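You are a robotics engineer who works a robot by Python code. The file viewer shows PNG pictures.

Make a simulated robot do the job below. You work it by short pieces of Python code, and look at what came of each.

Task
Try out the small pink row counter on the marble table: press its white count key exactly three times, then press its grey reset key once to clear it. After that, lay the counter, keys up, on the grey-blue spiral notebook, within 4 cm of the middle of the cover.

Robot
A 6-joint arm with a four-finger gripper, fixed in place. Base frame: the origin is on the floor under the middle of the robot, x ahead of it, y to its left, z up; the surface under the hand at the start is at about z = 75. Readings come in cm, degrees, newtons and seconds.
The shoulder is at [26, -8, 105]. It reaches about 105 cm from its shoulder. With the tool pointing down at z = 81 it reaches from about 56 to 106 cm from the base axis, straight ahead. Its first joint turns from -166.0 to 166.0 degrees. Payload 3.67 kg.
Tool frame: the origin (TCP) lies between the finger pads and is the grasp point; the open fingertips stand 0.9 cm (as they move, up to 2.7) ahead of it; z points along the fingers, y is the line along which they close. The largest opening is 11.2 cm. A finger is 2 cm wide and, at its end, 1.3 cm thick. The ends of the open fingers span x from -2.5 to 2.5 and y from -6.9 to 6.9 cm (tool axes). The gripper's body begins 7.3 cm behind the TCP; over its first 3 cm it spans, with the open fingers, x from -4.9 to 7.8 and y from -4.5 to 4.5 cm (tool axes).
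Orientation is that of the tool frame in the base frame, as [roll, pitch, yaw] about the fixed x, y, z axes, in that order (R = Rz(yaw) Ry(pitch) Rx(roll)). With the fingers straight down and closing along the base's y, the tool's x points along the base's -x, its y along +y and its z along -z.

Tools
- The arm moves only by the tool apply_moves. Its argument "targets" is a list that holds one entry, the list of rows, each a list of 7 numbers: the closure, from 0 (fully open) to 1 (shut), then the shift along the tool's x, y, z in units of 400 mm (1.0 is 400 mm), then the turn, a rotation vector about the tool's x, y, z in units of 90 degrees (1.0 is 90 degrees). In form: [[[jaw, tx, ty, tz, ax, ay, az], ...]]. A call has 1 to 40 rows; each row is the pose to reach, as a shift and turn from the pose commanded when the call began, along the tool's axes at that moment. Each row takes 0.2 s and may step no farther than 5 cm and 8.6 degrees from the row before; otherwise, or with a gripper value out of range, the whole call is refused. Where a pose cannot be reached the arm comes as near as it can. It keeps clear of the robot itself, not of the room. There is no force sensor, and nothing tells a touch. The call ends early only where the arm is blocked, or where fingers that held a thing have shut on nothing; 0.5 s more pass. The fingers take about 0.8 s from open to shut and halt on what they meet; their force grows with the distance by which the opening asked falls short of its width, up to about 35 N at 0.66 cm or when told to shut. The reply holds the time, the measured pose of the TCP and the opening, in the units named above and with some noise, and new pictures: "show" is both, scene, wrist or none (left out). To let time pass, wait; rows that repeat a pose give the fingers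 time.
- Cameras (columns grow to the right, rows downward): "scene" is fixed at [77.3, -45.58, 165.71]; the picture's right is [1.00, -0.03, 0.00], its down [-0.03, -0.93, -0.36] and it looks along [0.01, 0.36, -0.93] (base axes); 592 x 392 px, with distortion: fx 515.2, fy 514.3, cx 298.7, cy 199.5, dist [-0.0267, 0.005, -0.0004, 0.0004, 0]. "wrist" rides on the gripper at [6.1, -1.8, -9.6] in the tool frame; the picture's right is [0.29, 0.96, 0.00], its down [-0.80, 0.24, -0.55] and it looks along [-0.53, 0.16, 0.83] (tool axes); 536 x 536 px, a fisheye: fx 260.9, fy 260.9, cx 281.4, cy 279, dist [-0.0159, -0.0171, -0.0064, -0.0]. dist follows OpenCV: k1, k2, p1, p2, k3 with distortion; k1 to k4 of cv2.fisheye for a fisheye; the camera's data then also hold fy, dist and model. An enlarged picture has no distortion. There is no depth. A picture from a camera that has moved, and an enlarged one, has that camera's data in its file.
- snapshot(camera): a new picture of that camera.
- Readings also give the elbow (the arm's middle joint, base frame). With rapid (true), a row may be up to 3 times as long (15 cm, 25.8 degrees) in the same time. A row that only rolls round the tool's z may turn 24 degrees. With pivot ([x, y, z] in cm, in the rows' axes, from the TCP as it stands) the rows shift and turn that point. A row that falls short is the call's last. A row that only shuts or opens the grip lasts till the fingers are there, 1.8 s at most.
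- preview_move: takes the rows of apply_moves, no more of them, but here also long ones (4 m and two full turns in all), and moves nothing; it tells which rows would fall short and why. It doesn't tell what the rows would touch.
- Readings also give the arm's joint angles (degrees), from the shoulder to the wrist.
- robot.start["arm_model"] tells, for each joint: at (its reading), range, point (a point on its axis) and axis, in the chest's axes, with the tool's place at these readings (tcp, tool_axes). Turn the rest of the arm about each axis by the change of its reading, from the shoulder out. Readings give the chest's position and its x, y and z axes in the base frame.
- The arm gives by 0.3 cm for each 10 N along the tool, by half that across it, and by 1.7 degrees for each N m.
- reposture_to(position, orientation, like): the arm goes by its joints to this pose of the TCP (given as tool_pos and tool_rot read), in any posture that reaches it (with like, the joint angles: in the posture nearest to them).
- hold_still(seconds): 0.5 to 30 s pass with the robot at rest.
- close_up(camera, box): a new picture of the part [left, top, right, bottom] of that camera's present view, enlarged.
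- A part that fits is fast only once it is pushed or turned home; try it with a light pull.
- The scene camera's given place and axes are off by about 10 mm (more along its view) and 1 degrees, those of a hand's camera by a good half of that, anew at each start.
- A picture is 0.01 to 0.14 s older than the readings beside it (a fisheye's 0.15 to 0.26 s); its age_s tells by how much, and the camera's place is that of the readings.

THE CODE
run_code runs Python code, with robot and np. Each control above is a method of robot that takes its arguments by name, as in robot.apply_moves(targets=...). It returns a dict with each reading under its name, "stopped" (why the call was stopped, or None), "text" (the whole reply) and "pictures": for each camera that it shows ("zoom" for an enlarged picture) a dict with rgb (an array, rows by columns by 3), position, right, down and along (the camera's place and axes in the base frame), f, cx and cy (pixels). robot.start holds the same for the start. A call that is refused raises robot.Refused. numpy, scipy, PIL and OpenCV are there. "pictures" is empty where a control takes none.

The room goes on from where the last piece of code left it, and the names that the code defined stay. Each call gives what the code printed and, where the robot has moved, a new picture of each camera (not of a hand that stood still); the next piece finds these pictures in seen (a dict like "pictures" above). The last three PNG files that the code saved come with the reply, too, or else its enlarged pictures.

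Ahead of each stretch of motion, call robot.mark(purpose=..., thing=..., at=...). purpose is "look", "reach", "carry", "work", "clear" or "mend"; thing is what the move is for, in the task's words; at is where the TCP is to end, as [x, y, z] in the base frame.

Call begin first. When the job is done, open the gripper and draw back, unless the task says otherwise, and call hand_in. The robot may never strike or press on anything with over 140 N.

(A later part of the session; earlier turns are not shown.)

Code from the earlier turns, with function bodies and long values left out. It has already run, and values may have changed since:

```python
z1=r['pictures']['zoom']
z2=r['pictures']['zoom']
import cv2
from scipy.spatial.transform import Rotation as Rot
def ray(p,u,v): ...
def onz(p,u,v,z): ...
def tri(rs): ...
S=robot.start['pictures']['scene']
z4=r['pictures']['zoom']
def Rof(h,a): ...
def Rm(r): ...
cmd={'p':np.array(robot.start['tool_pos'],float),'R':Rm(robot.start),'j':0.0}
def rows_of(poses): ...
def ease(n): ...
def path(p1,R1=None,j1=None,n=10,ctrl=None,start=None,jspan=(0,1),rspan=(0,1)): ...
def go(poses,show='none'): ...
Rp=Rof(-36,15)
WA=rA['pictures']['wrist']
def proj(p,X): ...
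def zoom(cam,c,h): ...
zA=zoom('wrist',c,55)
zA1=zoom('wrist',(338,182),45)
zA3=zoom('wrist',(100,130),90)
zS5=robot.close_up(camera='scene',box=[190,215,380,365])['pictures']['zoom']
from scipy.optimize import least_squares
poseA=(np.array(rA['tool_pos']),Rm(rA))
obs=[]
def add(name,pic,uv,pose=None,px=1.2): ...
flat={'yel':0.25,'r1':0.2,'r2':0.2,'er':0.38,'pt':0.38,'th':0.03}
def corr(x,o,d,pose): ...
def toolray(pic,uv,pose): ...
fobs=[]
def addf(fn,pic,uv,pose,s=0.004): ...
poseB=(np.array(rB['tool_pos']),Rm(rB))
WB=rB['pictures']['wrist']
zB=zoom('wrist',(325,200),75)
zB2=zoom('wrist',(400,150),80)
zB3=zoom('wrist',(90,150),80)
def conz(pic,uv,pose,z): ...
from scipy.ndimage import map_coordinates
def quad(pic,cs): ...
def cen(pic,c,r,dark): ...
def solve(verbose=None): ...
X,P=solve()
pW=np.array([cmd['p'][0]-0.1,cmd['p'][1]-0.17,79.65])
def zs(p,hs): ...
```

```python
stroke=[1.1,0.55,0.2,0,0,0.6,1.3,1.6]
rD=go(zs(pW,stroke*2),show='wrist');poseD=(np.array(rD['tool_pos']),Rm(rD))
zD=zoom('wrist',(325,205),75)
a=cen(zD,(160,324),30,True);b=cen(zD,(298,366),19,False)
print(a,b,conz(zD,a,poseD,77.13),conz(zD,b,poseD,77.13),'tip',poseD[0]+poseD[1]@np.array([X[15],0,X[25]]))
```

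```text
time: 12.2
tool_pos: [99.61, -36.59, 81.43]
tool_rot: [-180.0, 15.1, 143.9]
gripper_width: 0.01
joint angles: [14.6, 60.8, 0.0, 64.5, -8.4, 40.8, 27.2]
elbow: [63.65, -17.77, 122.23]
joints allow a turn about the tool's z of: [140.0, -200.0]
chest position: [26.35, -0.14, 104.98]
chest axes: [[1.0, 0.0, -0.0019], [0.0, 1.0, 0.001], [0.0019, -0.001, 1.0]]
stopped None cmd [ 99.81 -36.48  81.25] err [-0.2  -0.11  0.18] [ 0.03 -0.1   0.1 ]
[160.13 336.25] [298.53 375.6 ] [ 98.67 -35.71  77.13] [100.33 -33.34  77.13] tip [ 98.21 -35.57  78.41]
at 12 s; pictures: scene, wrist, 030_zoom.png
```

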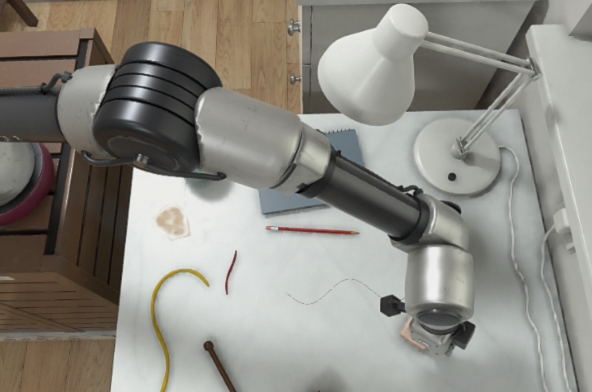

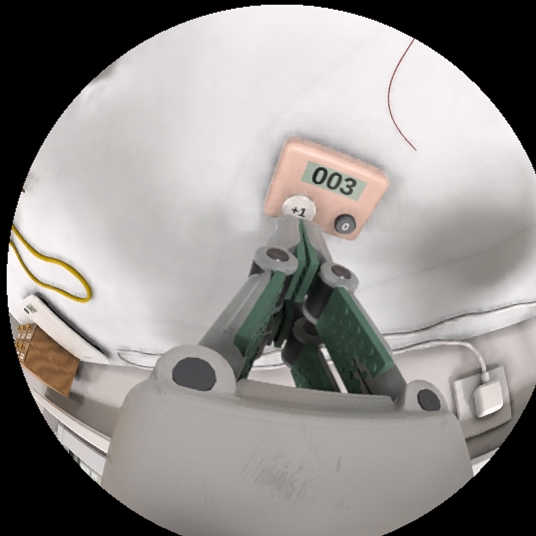

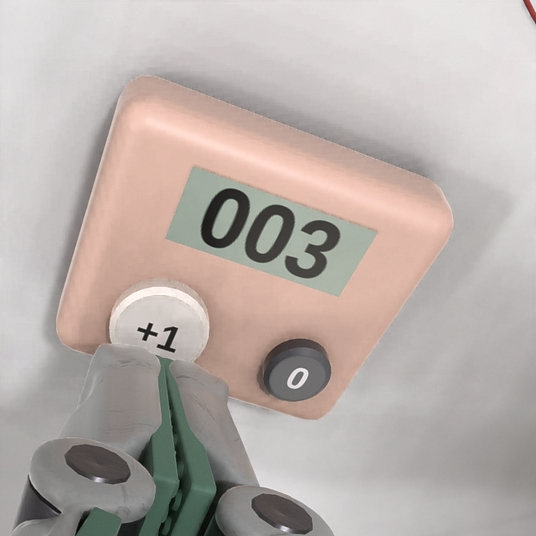

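```python
b=cen(zD,(298,378),19,False);gk=conz(zD,b,poseD,77.13)
out=np.array([np.cos(np.radians(-36)),np.sin(np.radians(-36)),0])
pG=gk-0.15*out+0.05*Rp[:,1]-Rp@np.array([X[15],0,X[25]])+[0.12,0.08,0];pG[2]=79.63
print(gk,pG,pG-pW)
robot.mark(purpose='work',thing='grey reset key',at=[float(x) for x in pG])
ps=[(pW+(pG-pW)*s+[0,0,h],Rp,1.0) for s,h in [(0.2,1.7),(0.6,1.7),(0.92,1.5)]]+zs(pG,[1.1,0.55,0.2,0,0,0.6,1.6,2.6,3.0])
rE=go(ps,show='wrist');poseE=(np.array(rE['tool_pos']),Rm(rE))
zE=zoom('wrist',(285,175),75)
```

```text
[100.37 -33.36  77.13] [101.81 -34.18  79.63] [ 2.    2.31 -0.02]
time: 14.9
tool_pos: [101.63, -34.31, 82.65]
tool_rot: [-180.0, 15.1, 143.9]
gripper_width: 0.01
joint angles: [12.4, 61.5, 0.0, 60.7, -8.7, 44.2, 29.2]
elbow: [64.2, -16.45, 121.66]
joints allow a turn about the tool's z of: [140.0, -200.0]
chest position: [26.35, -0.13, 104.98]
chest axes: [[1.0, 0.0, -0.0019], [0.0, 1.0, 0.0009], [0.0019, -0.0009, 1.0]]
stopped None cmd [101.81 -34.18  82.63] err [-0.18 -0.13  0.02] [ 0.03 -0.1   0.1 ]
at 15 s; pictures: scene, wrist, 033_zoom.png
```

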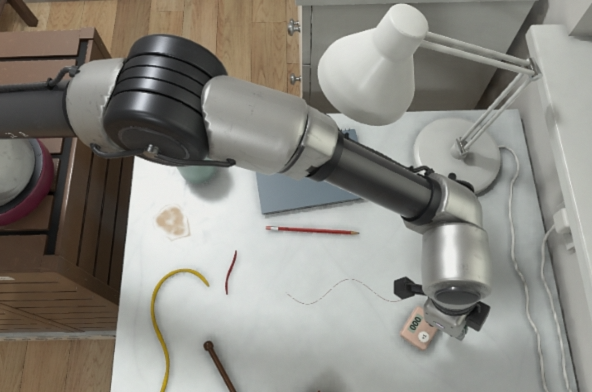

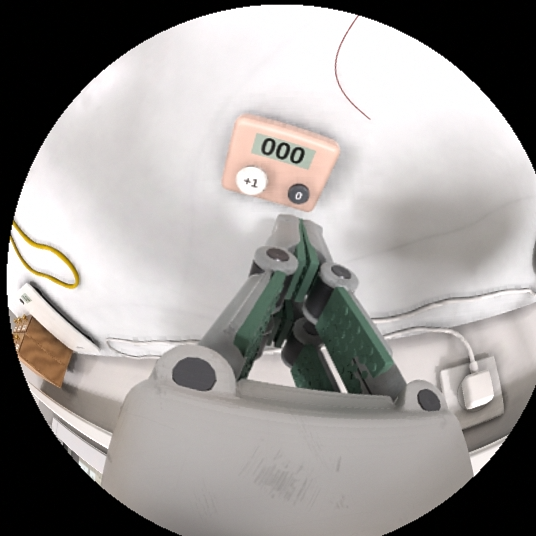

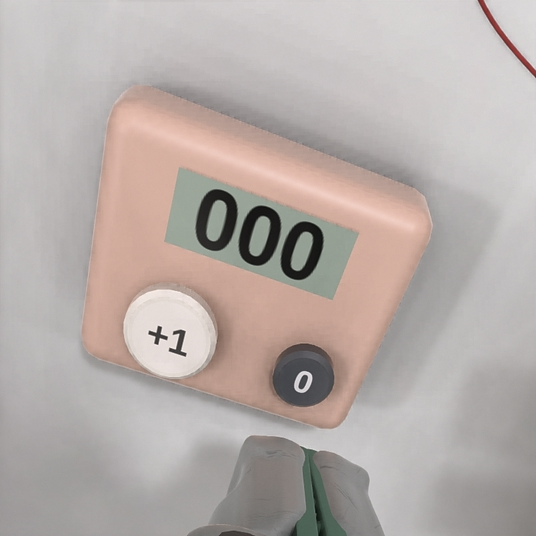

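```python
zE2=zoom('wrist',(365,115),44)
q=quad(zE,[(179,168),(358,232),(332,300),(164,241)]);D=np.array([conz(zE,u,poseE,76.76) for u in q])
ax=(D[1]-D[0]+D[2]-D[3]);ax/=np.linalg.norm(ax);print('display',D,'axis',np.degrees(np.arctan2(ax[1],ax[0])))
sx=np.array([ax[1],-ax[0],0])
for n,uv,z in [('left',(94,225),76.3),('right',(393,325),76.3),('near',(283,131),75.0),('far',(235,401),76.5)]:
    w=conz(zE,uv,poseE,z)-D.mean(0);print(n,w@ax,w@sx)
print('dc',D.mean(0))
for z in (75.5,75.9):
    nb=np.array([conz(z2,u,None,z) for u in [(105,103),(417,57),(463,262),(136,314)]]);print(nb,nb.mean(0),np.linalg.norm(nb-np.roll(nb,1,0),axis=1))
zS6=robot.close_up(camera='scene',box=[250,175,350,241])['pictures']['zoom']
zS7=robot.close_up(camera='scene',box=[380,290,480,356])['pictures']['zoom']
```

```text
display [[ 95.9  -34.36  76.76]
 [ 97.95 -31.58  76.76]
 [ 99.02 -32.37  76.76]
 [ 96.97 -35.15  76.76]] axis 53.59011955286719
left -3.134463289900944 1.0013618401321418
right 3.206409920753888 0.931719618080988
near -0.07247704843156684 -1.312672563588952
far 0.5273839909643748 3.6620758501807362
dc [ 97.46 -33.36  76.76]
[[ 68.87   2.74  75.5 ]
 [ 89.65   5.6   75.5 ]
 [ 91.57  -9.19  75.5 ]
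 [ 70.91 -12.1   75.5 ]] [80.25 -3.24 75.5 ] [14.99 20.97 14.91 20.86]
[[ 68.91   2.53  75.9 ]
 [ 89.6    5.37  75.9 ]
 [ 91.5   -9.34  75.9 ]
 [ 70.94 -12.25  75.9 ]] [80.24 -3.42 75.9 ] [14.92 20.88 14.84 20.77]
at 15 s; pictures: 035_zoom.png, 036_zoom.png, 037_zoom.png
```

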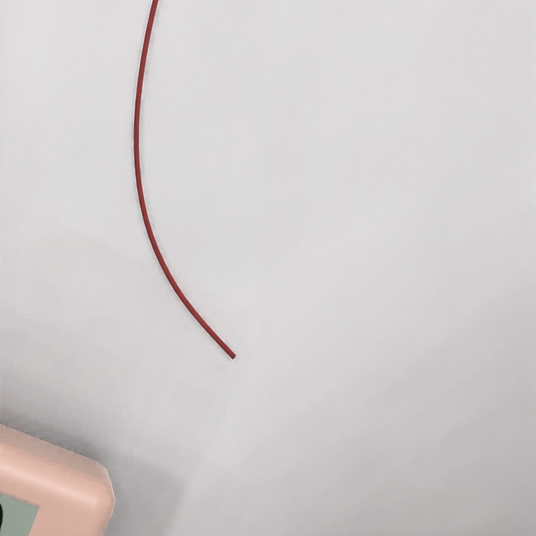

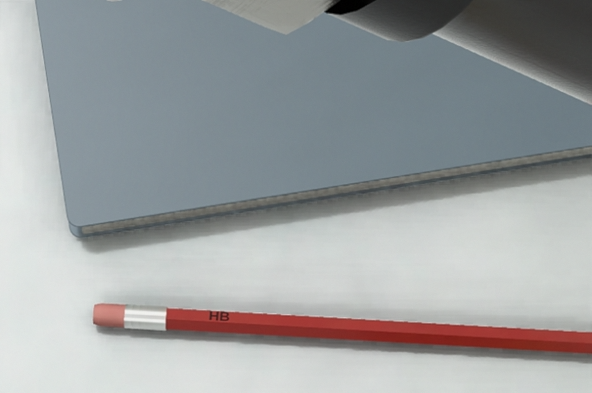

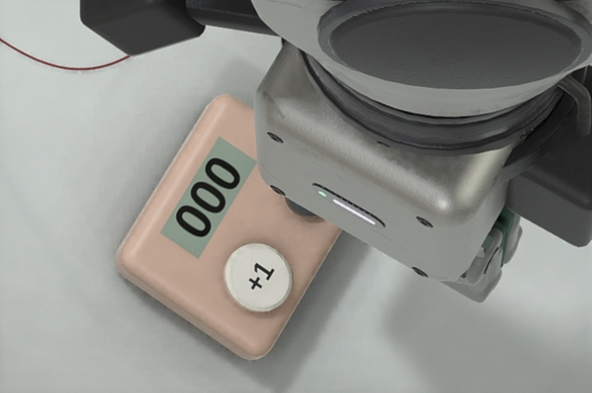

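```python
for n,uv in zip(('e1','e2','e3','e4'),q):
    o,d=ray(zE,*uv);obs.append((n,o,d,poseE,0.4/zE['f']))
add('th',zE2,(234,357),poseE)
for n,uv in zip(('e1','e2','e3','e4'),[(161,232),(219,136),(257.5,162),(198,258)]):
    add(n,zS7,uv)
X2,P2=solve(verbose=['d1','e1','e2','e4','th','wk'])
o,d=corr(X,*ray(zS6,82,238),None);bt=o+d*(74.62-o[2])/d[2]
o,d=corr(X,*ray(zS6,80,225),None);print('cover',o+d*(bt[1]-o[1])/d[1])
cc=D.mean(0)+1.2*sx+0.03*ax
Rg=Rof(-36.3,11)
# TCP so that the pad ends straddle the middle of the case, lowest corner 0.4 cm over the table
pg=cc-Rg@np.array([0,0,2.0])+[0.13,0.1,0]
pg[2]=74.62+0.35-(Rg@np.array([2.5,0,2.48]))[2]-0.05
Rl=Rof(-15,11)
pl=np.array([79.9,-3.6,0])-Rl@np.array([0,0,2.0]);pl[2]=pg[2]+1.15
print(pg,pl)
print(robot.preview_move(targets=[rows_of([(pg+[0,0,3],Rg,.2),(pg,Rg,.2),(pg+[-2,2,7],Rg,1),(pl+[0,0,5],Rl,1),(pl,Rl,1)])])['text'])
```

```text
cost 13.971600211036291 scene [-0.1   0.33  0.93] [0.42 0.13 0.11] wrist [ 0.56 -0.58 -0.56] [0.09 0.07 0.16] [-0.21 -0.07 -0.45] table 74.60906682611197 0.25858191217539245
g [ 5.56  0.92  2.46  0.5   2.55  6.81 -3.83  1.2  -2.28  2.6   2.76 -7.56
  2.46] [0.07 0.1  0.04 0.03 0.07 0.13 0.14 0.04 0.15 0.1  0.07 0.14 0.13]
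E [[ 0.01  0.    0.01  0.02 -0.04 -0.02]
 [-0.04 -0.01  0.01 -0.01  0.06  0.05]
 [ 0.1   0.    0.    0.   -0.1  -0.03]
 [-0.07  0.   -0.02  0.01  0.07 -0.  ]]
d1 [ 95.82 -34.2   76.72] [0.13 0.07 0.19]
e1 [ 95.75 -34.27  77.09] [0.13 0.07 0.24]
e2 [ 97.77 -31.56  77.03] [0.16 0.07 0.32]
e4 [ 96.78 -35.02  77.12] [0.13 0.08 0.23]
th [ 97.23 -27.83  74.64] [0.15 0.09 0.27]
wk [ 98.51 -35.54  77.11] [0.13 0.07 0.18]
cover [ 71.23 -12.    75.83]
[ 98.27 -33.72  77.83] [79.53 -3.5  78.98]
every row is in reach
at 15 s; pictures: scene, wrist
```

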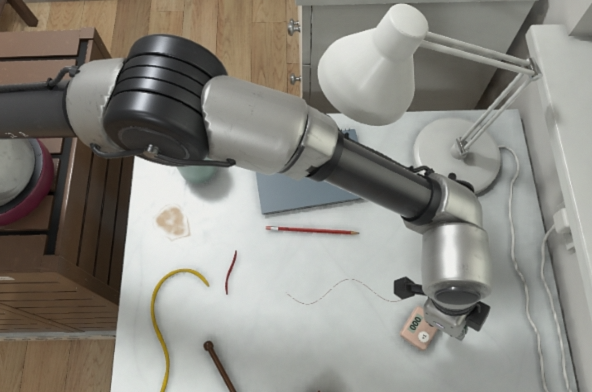

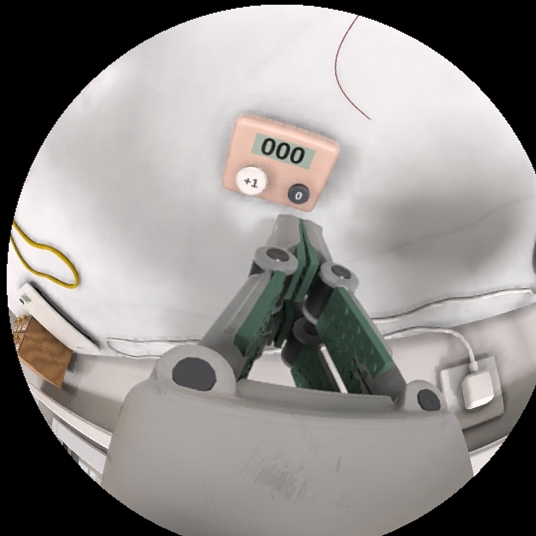

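```python
robot.mark(purpose='reach',thing='pink row counter',at=[float(x) for x in pg])
top=np.array([pg[0],pg[1],cmd['p'][2]])
ps=[(p,R,0.18) for p,R,j in path(pg,Rg,n=12,ctrl=[top,top+[0,0,-0.7]],rspan=(0,0.6))]
print([round(p[0][2],2) for p in ps])
rF=go(ps,show='both');poseF=(np.array(rF['tool_pos']),Rm(rF))
zF=zoom('wrist',(300,275),135)
zS8=robot.close_up(camera='scene',box=[360,270,490,370])['pictures']['zoom']
```

```text
[np.float64(82.63), np.float64(82.62), np.float64(82.58), np.float64(82.46), np.float64(82.2), np.float64(81.77), np.float64(81.13), np.float64(80.31), np.float64(79.42), np.float64(78.61), np.float64(78.04), np.float64(77.83)]
time: 17.8
tool_pos: [98.24, -33.74, 78.08]
tool_rot: [179.8, 11.0, 143.6]
gripper_width: 9.19
joint angles: [13.2, 62.1, 0.0, 66.6, -6.4, 41.1, 27.6]
elbow: [64.39, -16.99, 121.56]
joints allow a turn about the tool's z of: [140.0, -200.0]
chest position: [26.35, -0.13, 104.98]
chest axes: [[1.0, 0.0, -0.0019], [0.0, 1.0, 0.001], [0.0019, -0.001, 1.0]]
stopped None cmd [ 98.27 -33.72  77.83] err [-0.03 -0.02  0.25] [-0.18 -0.    0.1 ]
at 18 s; pictures: scene, wrist, 041_zoom.png, 042_zoom.png
```

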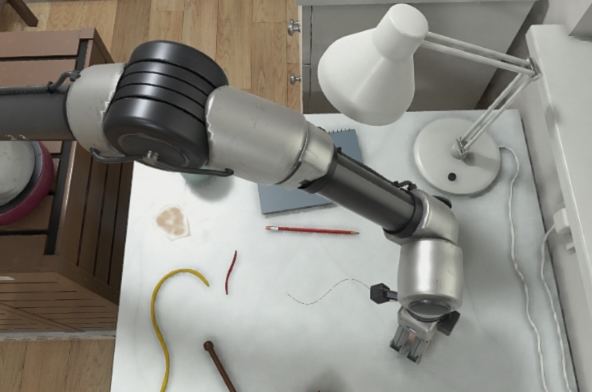

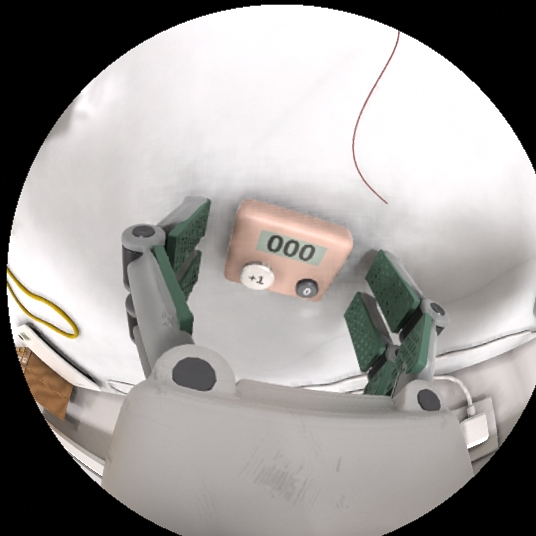

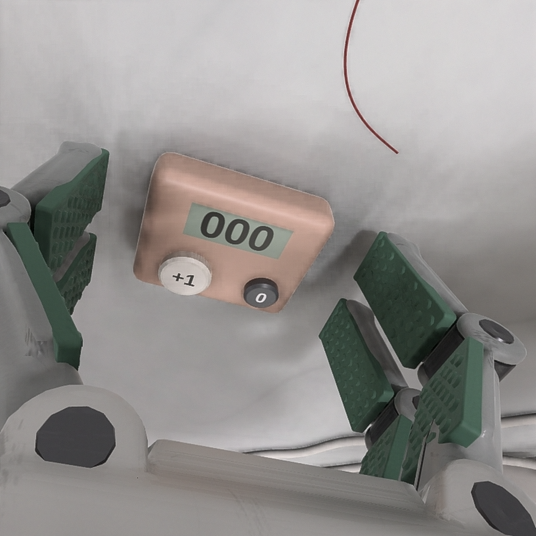

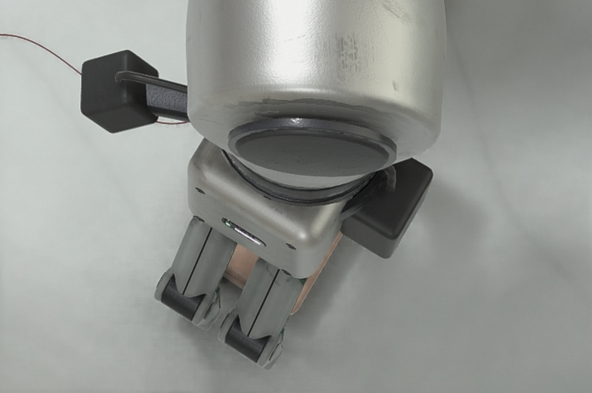

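```python
pg2=pg+[0,0,-0.15]
rG=go([(pg+[0,0,-0.08],Rg,0.28),(pg2,Rg,0.37),(pg2,Rg,0.45),(pg2,Rg,0.56)],show='both');poseG=(np.array(rG['tool_pos']),Rm(rG))
zG=zoom('wrist',(295,260),100)
```

```text
time: 19.5
tool_pos: [98.15, -33.87, 78.0]
tool_rot: [-179.9, 11.0, 143.8]
gripper_width: 6.17
joint angles: [13.1, 62.3, 0.0, 66.2, -6.6, 41.4, 27.8]
elbow: [64.28, -16.77, 121.32]
joints allow a turn about the tool's z of: [140.0, -200.0]
chest position: [26.35, -0.13, 104.98]
chest axes: [[1.0, 0.0, -0.0019], [0.0, 1.0, 0.001], [0.0019, -0.001, 1.0]]
stopped None cmd [ 98.27 -33.72  77.68] err [-0.12 -0.15  0.32] [ 0.08 -0.   -0.1 ]
at 20 s; pictures: scene, wrist, 045_zoom.png
```

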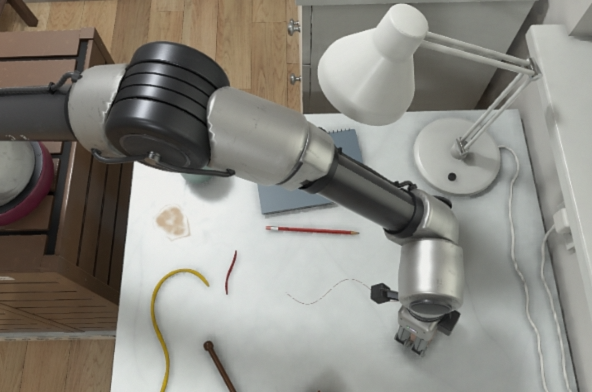

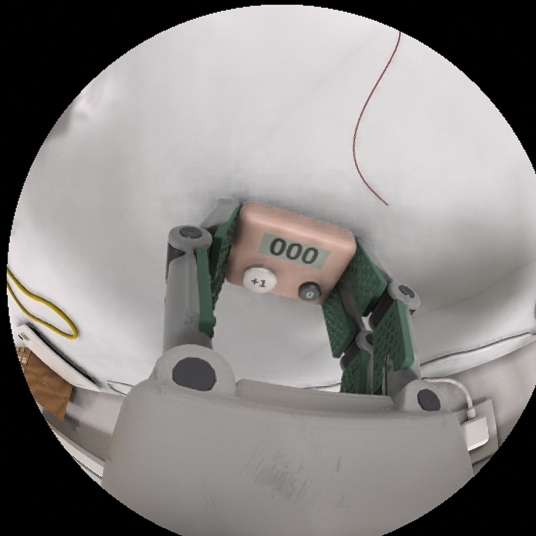

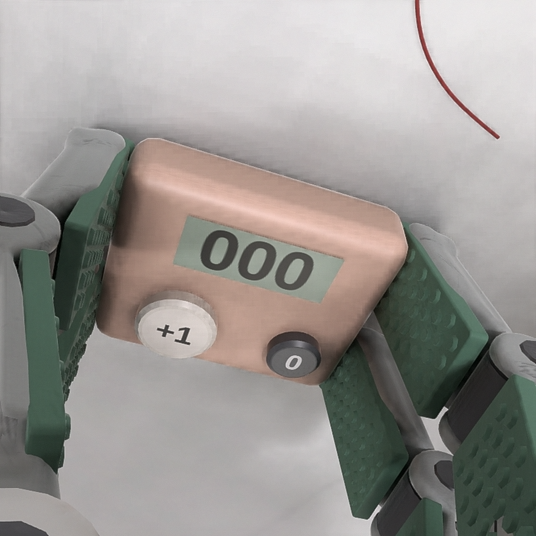

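```python
sil=np.array([(63,135),(70,105),(90,80),(125,65),(168,55),(195,18),(220,9),(250,20),(268,50),(258,75),(242,105),(241,175),(225,210),(200,232),(170,237),(125,226),(85,195),(68,165)],float)
Lp=[]
for u in sil:
    o,d=corr(X,*ray(z4,*u),None)
    for z in np.arange(98,126,1.): Lp.append(o+d*(z-o[2])/d[2])
Lp=np.array(Lp)
def clear(p,R):
    Wc=p-23.6*R[:,2];v=Wc[:2]-[26.2,-8];a=np.arctan2(v[1],v[0])+np.arcsin(6.9/np.linalg.norm(v));l=np.array([-np.sin(a),np.cos(a),0])
    sp=[(Wc+k*l,5) for k in (-3,0,3,6,8)]+[(p-k*R[:,2],5.5) for k in (9,13,17)]+[(p-13*R[:,2]-5*R[:,0],4.5)]
    return min(np.linalg.norm(Lp-c,axis=1).min()-r for c,r in sp)
pl=np.array([79.5,-3.6,0])-Rl@np.array([0,0,2.0]);pl[2]=pg2[2]+1.2
ph=pl+[-0.2,0,1.8]
PC=path(ph,Rl,n=20,ctrl=[pg2+[0,0,8],[78,-33,84],[73,-22,82],[77.5,-4,85]],rspan=(0.1,0.8))
for p,R,j in PC: print(p,round(clear(p,R),1))
print(clear(pl,Rl))
print('mug rim',[conz(S,u,None,84) for u in [(167,145),(210,145),(188,163),(188,127),(216,124)]],'cam',pl+Rl@np.array([6.6,-2.4,-10.2]))
print(robot.preview_move(targets=[rows_of(PC)])['text'])
```

```text
[ 98.26 -33.72  77.92] 9.7
[ 98.15 -33.72  78.6 ] 9.4
[ 97.72 -33.69  79.59] 8.8
[ 96.71 -33.58  80.7 ] 7.9
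[ 94.94 -33.3   81.75] 6.7
[ 92.41 -32.7   82.59] 5.3
[ 89.3  -31.61  83.16] 3.9
[ 85.96 -29.88  83.45] 3.2
[ 82.8  -27.41  83.53] 2.4
[ 80.19 -24.25  83.49] 2.3
[ 78.35 -20.55  83.4 ] 2.7
[ 77.32 -16.62  83.3 ] 3.1
[ 77.01 -12.82  83.16] 3.7
[77.18 -9.49 82.95] 3.4
[77.6  -6.9  82.62] 1.5
[78.07 -5.13 82.18] 0.2
[78.47 -4.12 81.66] -0.4
[78.74 -3.66 81.17] -0.4
[78.89 -3.52 80.81] -0.3
[78.93 -3.5  80.68] -0.2
1.2811229358742127
mug rim [array([54.39, -1.47, 84.  ]), array([62.16, -1.71, 84.  ]), array([58.38, -5.19, 84.  ]), array([57.99,  2.12, 84.  ]), array([63.1 ,  2.59, 84.  ])] cam [70.37 -3.64 87.63]
every row is in reach
at 20 s; pictures: scene, wrist
```

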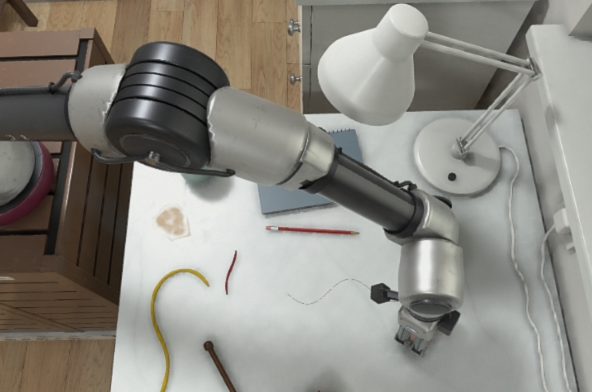

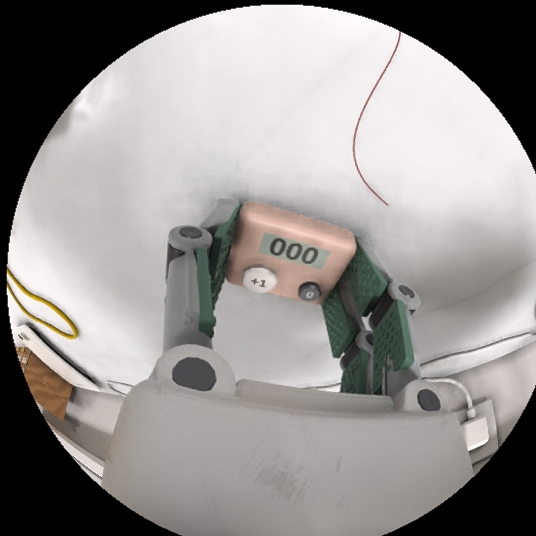

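```python
pl=np.array([79.3,-3.6,0])-Rl@np.array([0,0,2.0]);pl[2]=pg2[2]+1.2
ph=pl+[-0.1,0,1.3]
PC=path(ph,Rl,n=20,ctrl=[pg2+[0,0,7],[77,-33,83],[72.5,-22,81],[77.5,-4,82.5]],rspan=(0.1,0.8))
print([round(clear(p,R),1) for p,R,j in PC])
robot.mark(purpose='carry',thing='pink row counter to the grey-blue spiral notebook',at=[float(x) for x in pl])
rH=go(PC,show='both');poseH=(np.array(rH['tool_pos']),Rm(rH))
zH=zoom('wrist',(295,260),100)
zH2=zoom('wrist',(290,215),190)
zS9=robot.close_up(camera='scene',box=[230,110,400,240])['pictures']['zoom']
```

```text
[np.float64(9.7), np.float64(9.4), np.float64(8.9), np.float64(8.0), np.float64(6.9), np.float64(5.7), np.float64(4.3), np.float64(3.7), np.float64(3.2), np.float64(3.2), np.float64(3.5), np.float64(3.7), np.float64(4.2), np.float64(4.0), np.float64(2.2), np.float64(0.9), np.float64(0.3), np.float64(0.2), np.float64(0.2), np.float64(0.3)]
time: 24.5
tool_pos: [78.77, -3.61, 80.31]
tool_rot: [180.0, 10.9, 164.7]
gripper_width: 6.17
joint angles: [-13.9, 36.8, 0.0, 122.9, -26.0, 11.9, 54.2]
elbow: [53.85, -1.03, 136.7]
joints allow a turn about the tool's z of: [120.0, -230.0]
chest position: [26.18, -0.03, 104.87]
chest axes: [[1.0, 0.0, -0.0017], [0.0, 1.0, 0.0001], [0.0017, -0.0001, 1.0]]
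stopped None cmd [78.83 -3.5  80.18] err [-0.06 -0.11  0.13] [0.06 0.1  0.29]
at 25 s; pictures: scene, wrist, 050_zoom.png, 051_zoom.png, 052_zoom.png
```

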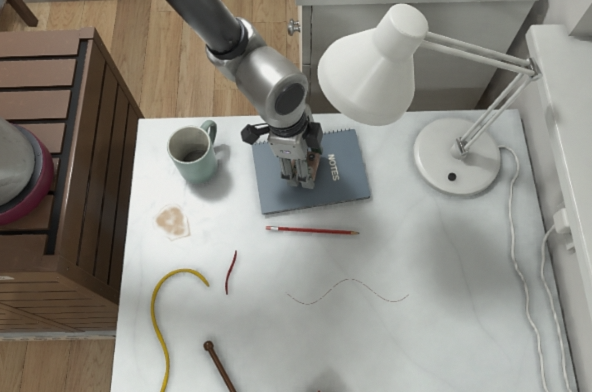

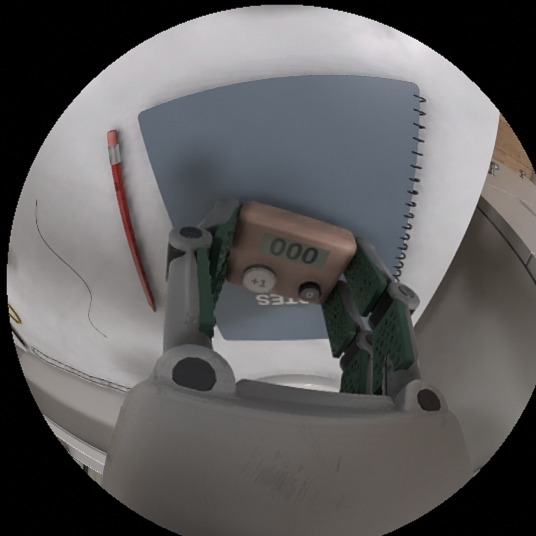

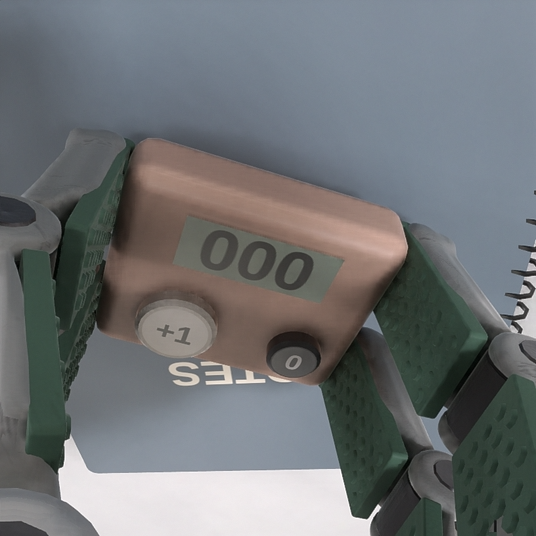

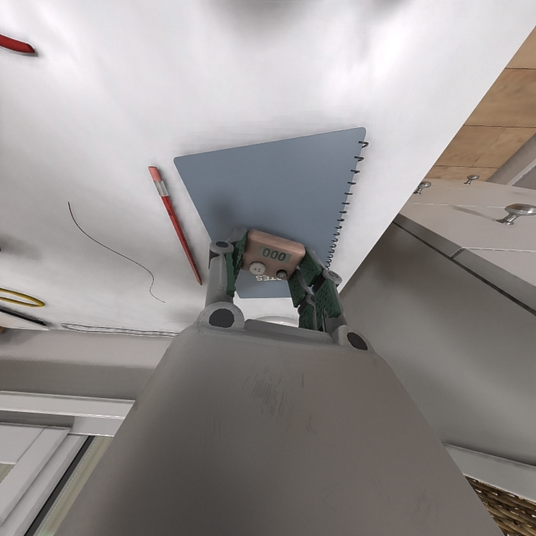

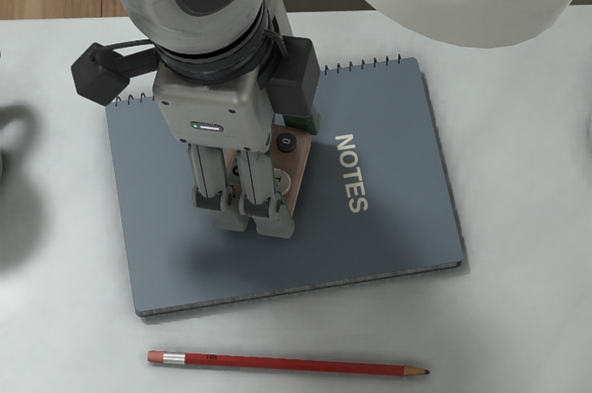

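```python
WH=rH['pictures']['wrist']
for z in (75.5,75.8,76.1):
    c4=conz(zH2,(173,157),poseH,z);c1=conz(zH2,(367,126),poseH,z);c3=conz(zH,(90,474),poseH,z)
    print(z,c1,c4,c3,np.linalg.norm(c1-c4),np.linalg.norm(c3-c4),(c1+c3)/2)
obs[:]=[o for o in obs if o[0] not in('e1','e2','e3','e4')]
add('n4',zH2,(173,157),poseH);add('n3',zH,(90,474),poseH,2);add('n1',zH2,(367,126),poseH);add('n1',z2,(105,103))
add('er',WH,(112,130),poseH);add('pt',WH,(155,312),poseH);add('th',WH,(106,337),poseH);add('th0',zH2,(69,202),poseH);add('th0',zS5,(299,203));flat['th0']=0.03
X3,P3=solve(verbose=['d1','n1','n3','n4','th','th0','er','pt'])
```

```text
75.5 [68.66  2.71 75.5 ] [ 70.81 -12.28  75.5 ] [92.41 -9.36 75.5 ] 15.143229980539257 21.800106747729657 [80.54 -3.32 75.5 ]
75.8 [68.69  2.57 75.8 ] [ 70.79 -12.09  75.8 ] [91.92 -9.23 75.8 ] 14.811040981636781 21.321889376283686 [80.3  -3.33 75.8 ]
76.1 [68.71  2.43 76.1 ] [ 70.77 -11.9   76.1 ] [91.43 -9.11 76.1 ] 14.478851982734303 20.843672004837696 [80.07 -3.34 76.1 ]
code11:48: RuntimeWarning: invalid value encountered in sqrt
  C=np.linalg.inv(s.jac.T@s.jac);sd=np.sqrt(np.diag(C));x=s.x
cost 26.54944188728877 scene [-0.16  1.38  1.6 ] [-0.26  0.18  0.04] wrist [ 0.54 -0.65 -0.57] [0.09 0.06 0.15] [-0.48  0.04 -0.49] table 74.75610010191701 0.18380550338968174
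g [ 5.57  0.92  2.46  0.5   2.51  6.89 -3.76  1.22 -2.21  2.5   2.82 -7.52
  2.47] [0.06 0.1  0.04 0.03 0.07 0.13 0.14 0.04 0.15 0.09 0.06 0.14 0.13]
E [[ 0.01 -0.01  0.01  0.   -0.06 -0.05]
 [-0.05 -0.02  0.02 -0.03  0.07  0.03]
 [ 0.09  0.02 -0.    0.02 -0.1  -0.02]
 [-0.06  0.01 -0.01  0.01  0.07  0.02]
 [ 0.01 -0.01 -0.01  0.08  0.   -0.01]]
d1 [ 95.81 -34.18  76.71] [0.13 0.06 0.18]
er [ 71.56 -14.7   75.14] [0.13 0.1  0.19]
n1 [  2354642.23 -13320994.18  26019841.42] [nan nan nan]
n3 [91.55 -9.19 75.93] [0.17 0.09 0.2 ]
n4 [ 70.82 -12.07  75.58] [0.14 0.11 0.25]
pt [ 89.   -16.17  75.13] [0.15 0.1  0.19]
th [ 97.18 -27.82  74.78] [0.14 0.08 0.19]
th0 [ 75.09 -26.92  74.78] [0.14 0.11 0.2 ]
at 25 s; pictures: none, as the robot has not moved
```

```python
pl2=np.array([pl[0]+0.3,pl[1]+0.15,78.82]);p0=cmd['p'].copy()
robot.mark(purpose='carry',thing='pink row counter onto the grey-blue spiral notebook',at=[float(x) for x in pl2])
ps=path(pl2,n=5,ctrl=[pl2+[0,0,0.8]])
rI=go(ps+[(pl2,Rl,0.42),(pl2,Rl,0.3),(pl2,Rl,0.2)],show='both')
zI=zoom('wrist',(295,260),110)
```

```text
time: 26.8
tool_pos: [79.21, -3.25, 78.92]
tool_rot: [-179.9, 11.2, 164.7]
gripper_width: 8.92
joint angles: [-13.6, 38.4, 0.0, 123.6, -34.0, 9.6, 62.0]
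elbow: [54.85, -1.33, 135.38]
joints allow a turn about the tool's z of: [110.0, -240.0]
chest position: [26.17, -0.03, 104.87]
chest axes: [[1.0, 0.0, -0.0017], [0.0, 1.0, 0.0001], [0.0017, -0.0001, 1.0]]
stopped None cmd [79.23 -3.35 78.82] err [-0.02  0.1   0.1 ] [ 0.16 -0.2   0.29]
at 27 s; pictures: scene, wrist, 055_zoom.png
```

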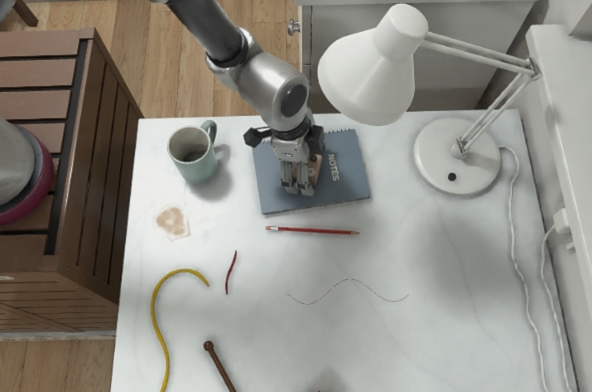

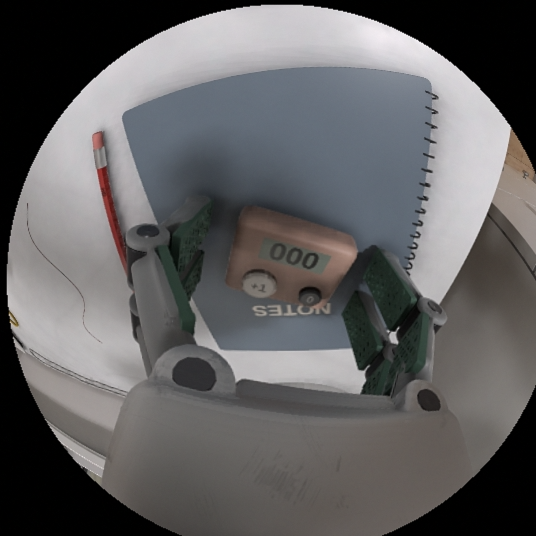

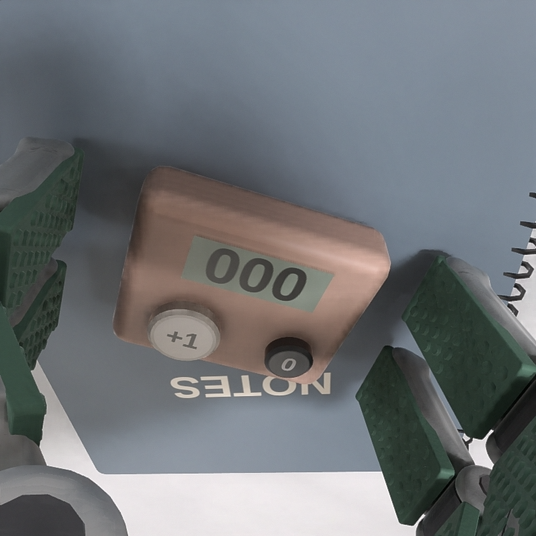

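```python
pe=np.array([70.,-12.,93.]);Re=Rof(-10,2)
PR=path(pe,Re,0.0,n=11,ctrl=[pl2+[-1.5,0,4.5],pl2+[-6,0,9]],jspan=(0.1,0.6),rspan=(0.2,1))
print([round(float(clear(p,R)),1) for p,R,j in PR])
t=robot.preview_move(targets=[rows_of(PR)])['text'];print(t)
if 'every row' in t:
    robot.mark(purpose='clear',thing='pink row counter',at=[float(x) for x in pe])
    rJ=go(PR,show='both')
    zS10=robot.close_up(camera='scene',box=[230,110,400,240])['pictures']['zoom']
```

```text
[1.1, 0.5, -0.3, -0.6, -0.2, 0.6, 1.6, 2.5, 3.4, 4.1, 4.3]
every row is in reach
time: 29.4
tool_pos: [69.89, -12.04, 93.12]
tool_rot: [-180.0, 2.2, 169.8]
gripper_width: 11.02
joint angles: [-4.0, 17.2, 0.0, 125.5, -0.9, 35.1, 15.0]
elbow: [41.99, -7.03, 143.99]
joints allow a turn about the tool's z of: [150.0, -180.0]
chest position: [26.16, -0.06, 104.87]
chest axes: [[1.0, 0.0, -0.0015], [0.0, 1.0, 0.0004], [0.0015, -0.0004, 1.0]]
stopped None cmd [ 70. -12.  93.] err [-0.11 -0.04  0.12] [ 0.01 -0.2   0.2 ]
at 29 s; pictures: scene, wrist, 059_zoom.png
```

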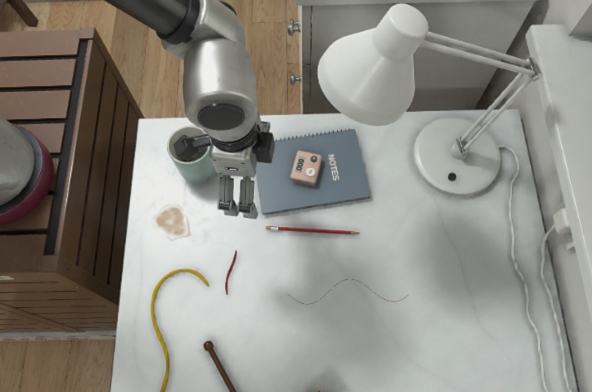

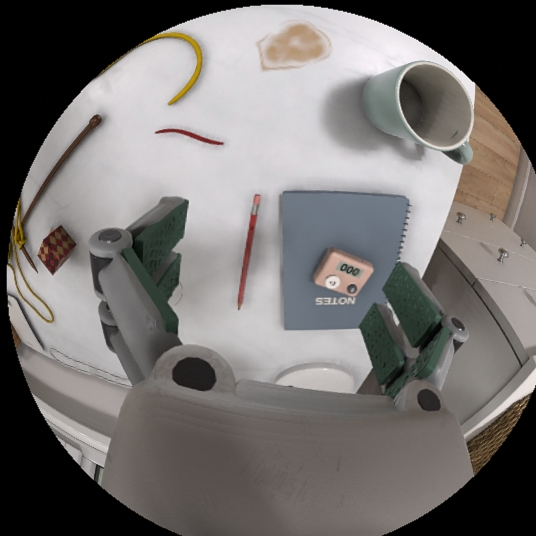

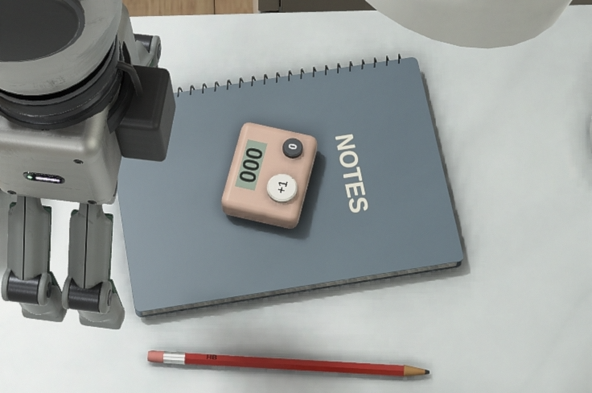

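```python
cf=np.mean([conz(zS10,u,None,77.7) for u in [(243,120),(320,137),(297,223),(220,206)]],0)
print(cf,nb.mean(0),np.linalg.norm((cf-nb.mean(0))[:2]))
a=cv2.cvtColor(S['rgb'],cv2.COLOR_RGB2GRAY).astype(np.float32);b=cv2.cvtColor(rJ['pictures']['scene']['rgb'],cv2.COLOR_RGB2GRAY).astype(np.float32)
print('lamp shift px',cv2.phaseCorrelate(a[0:128,314:442].copy(),b[0:128,314:442].copy()))
```

```text
[79.53 -3.54 77.7 ] [80.24 -3.42 75.9 ] 0.7161597727872582
lamp shift px ((-0.03920952639940367, 0.033690729683023335), 0.9562317782547325)
at 29 s; pictures: none, as the robot has not moved
```

Request:
hand_in()

```text
Handed in.
```

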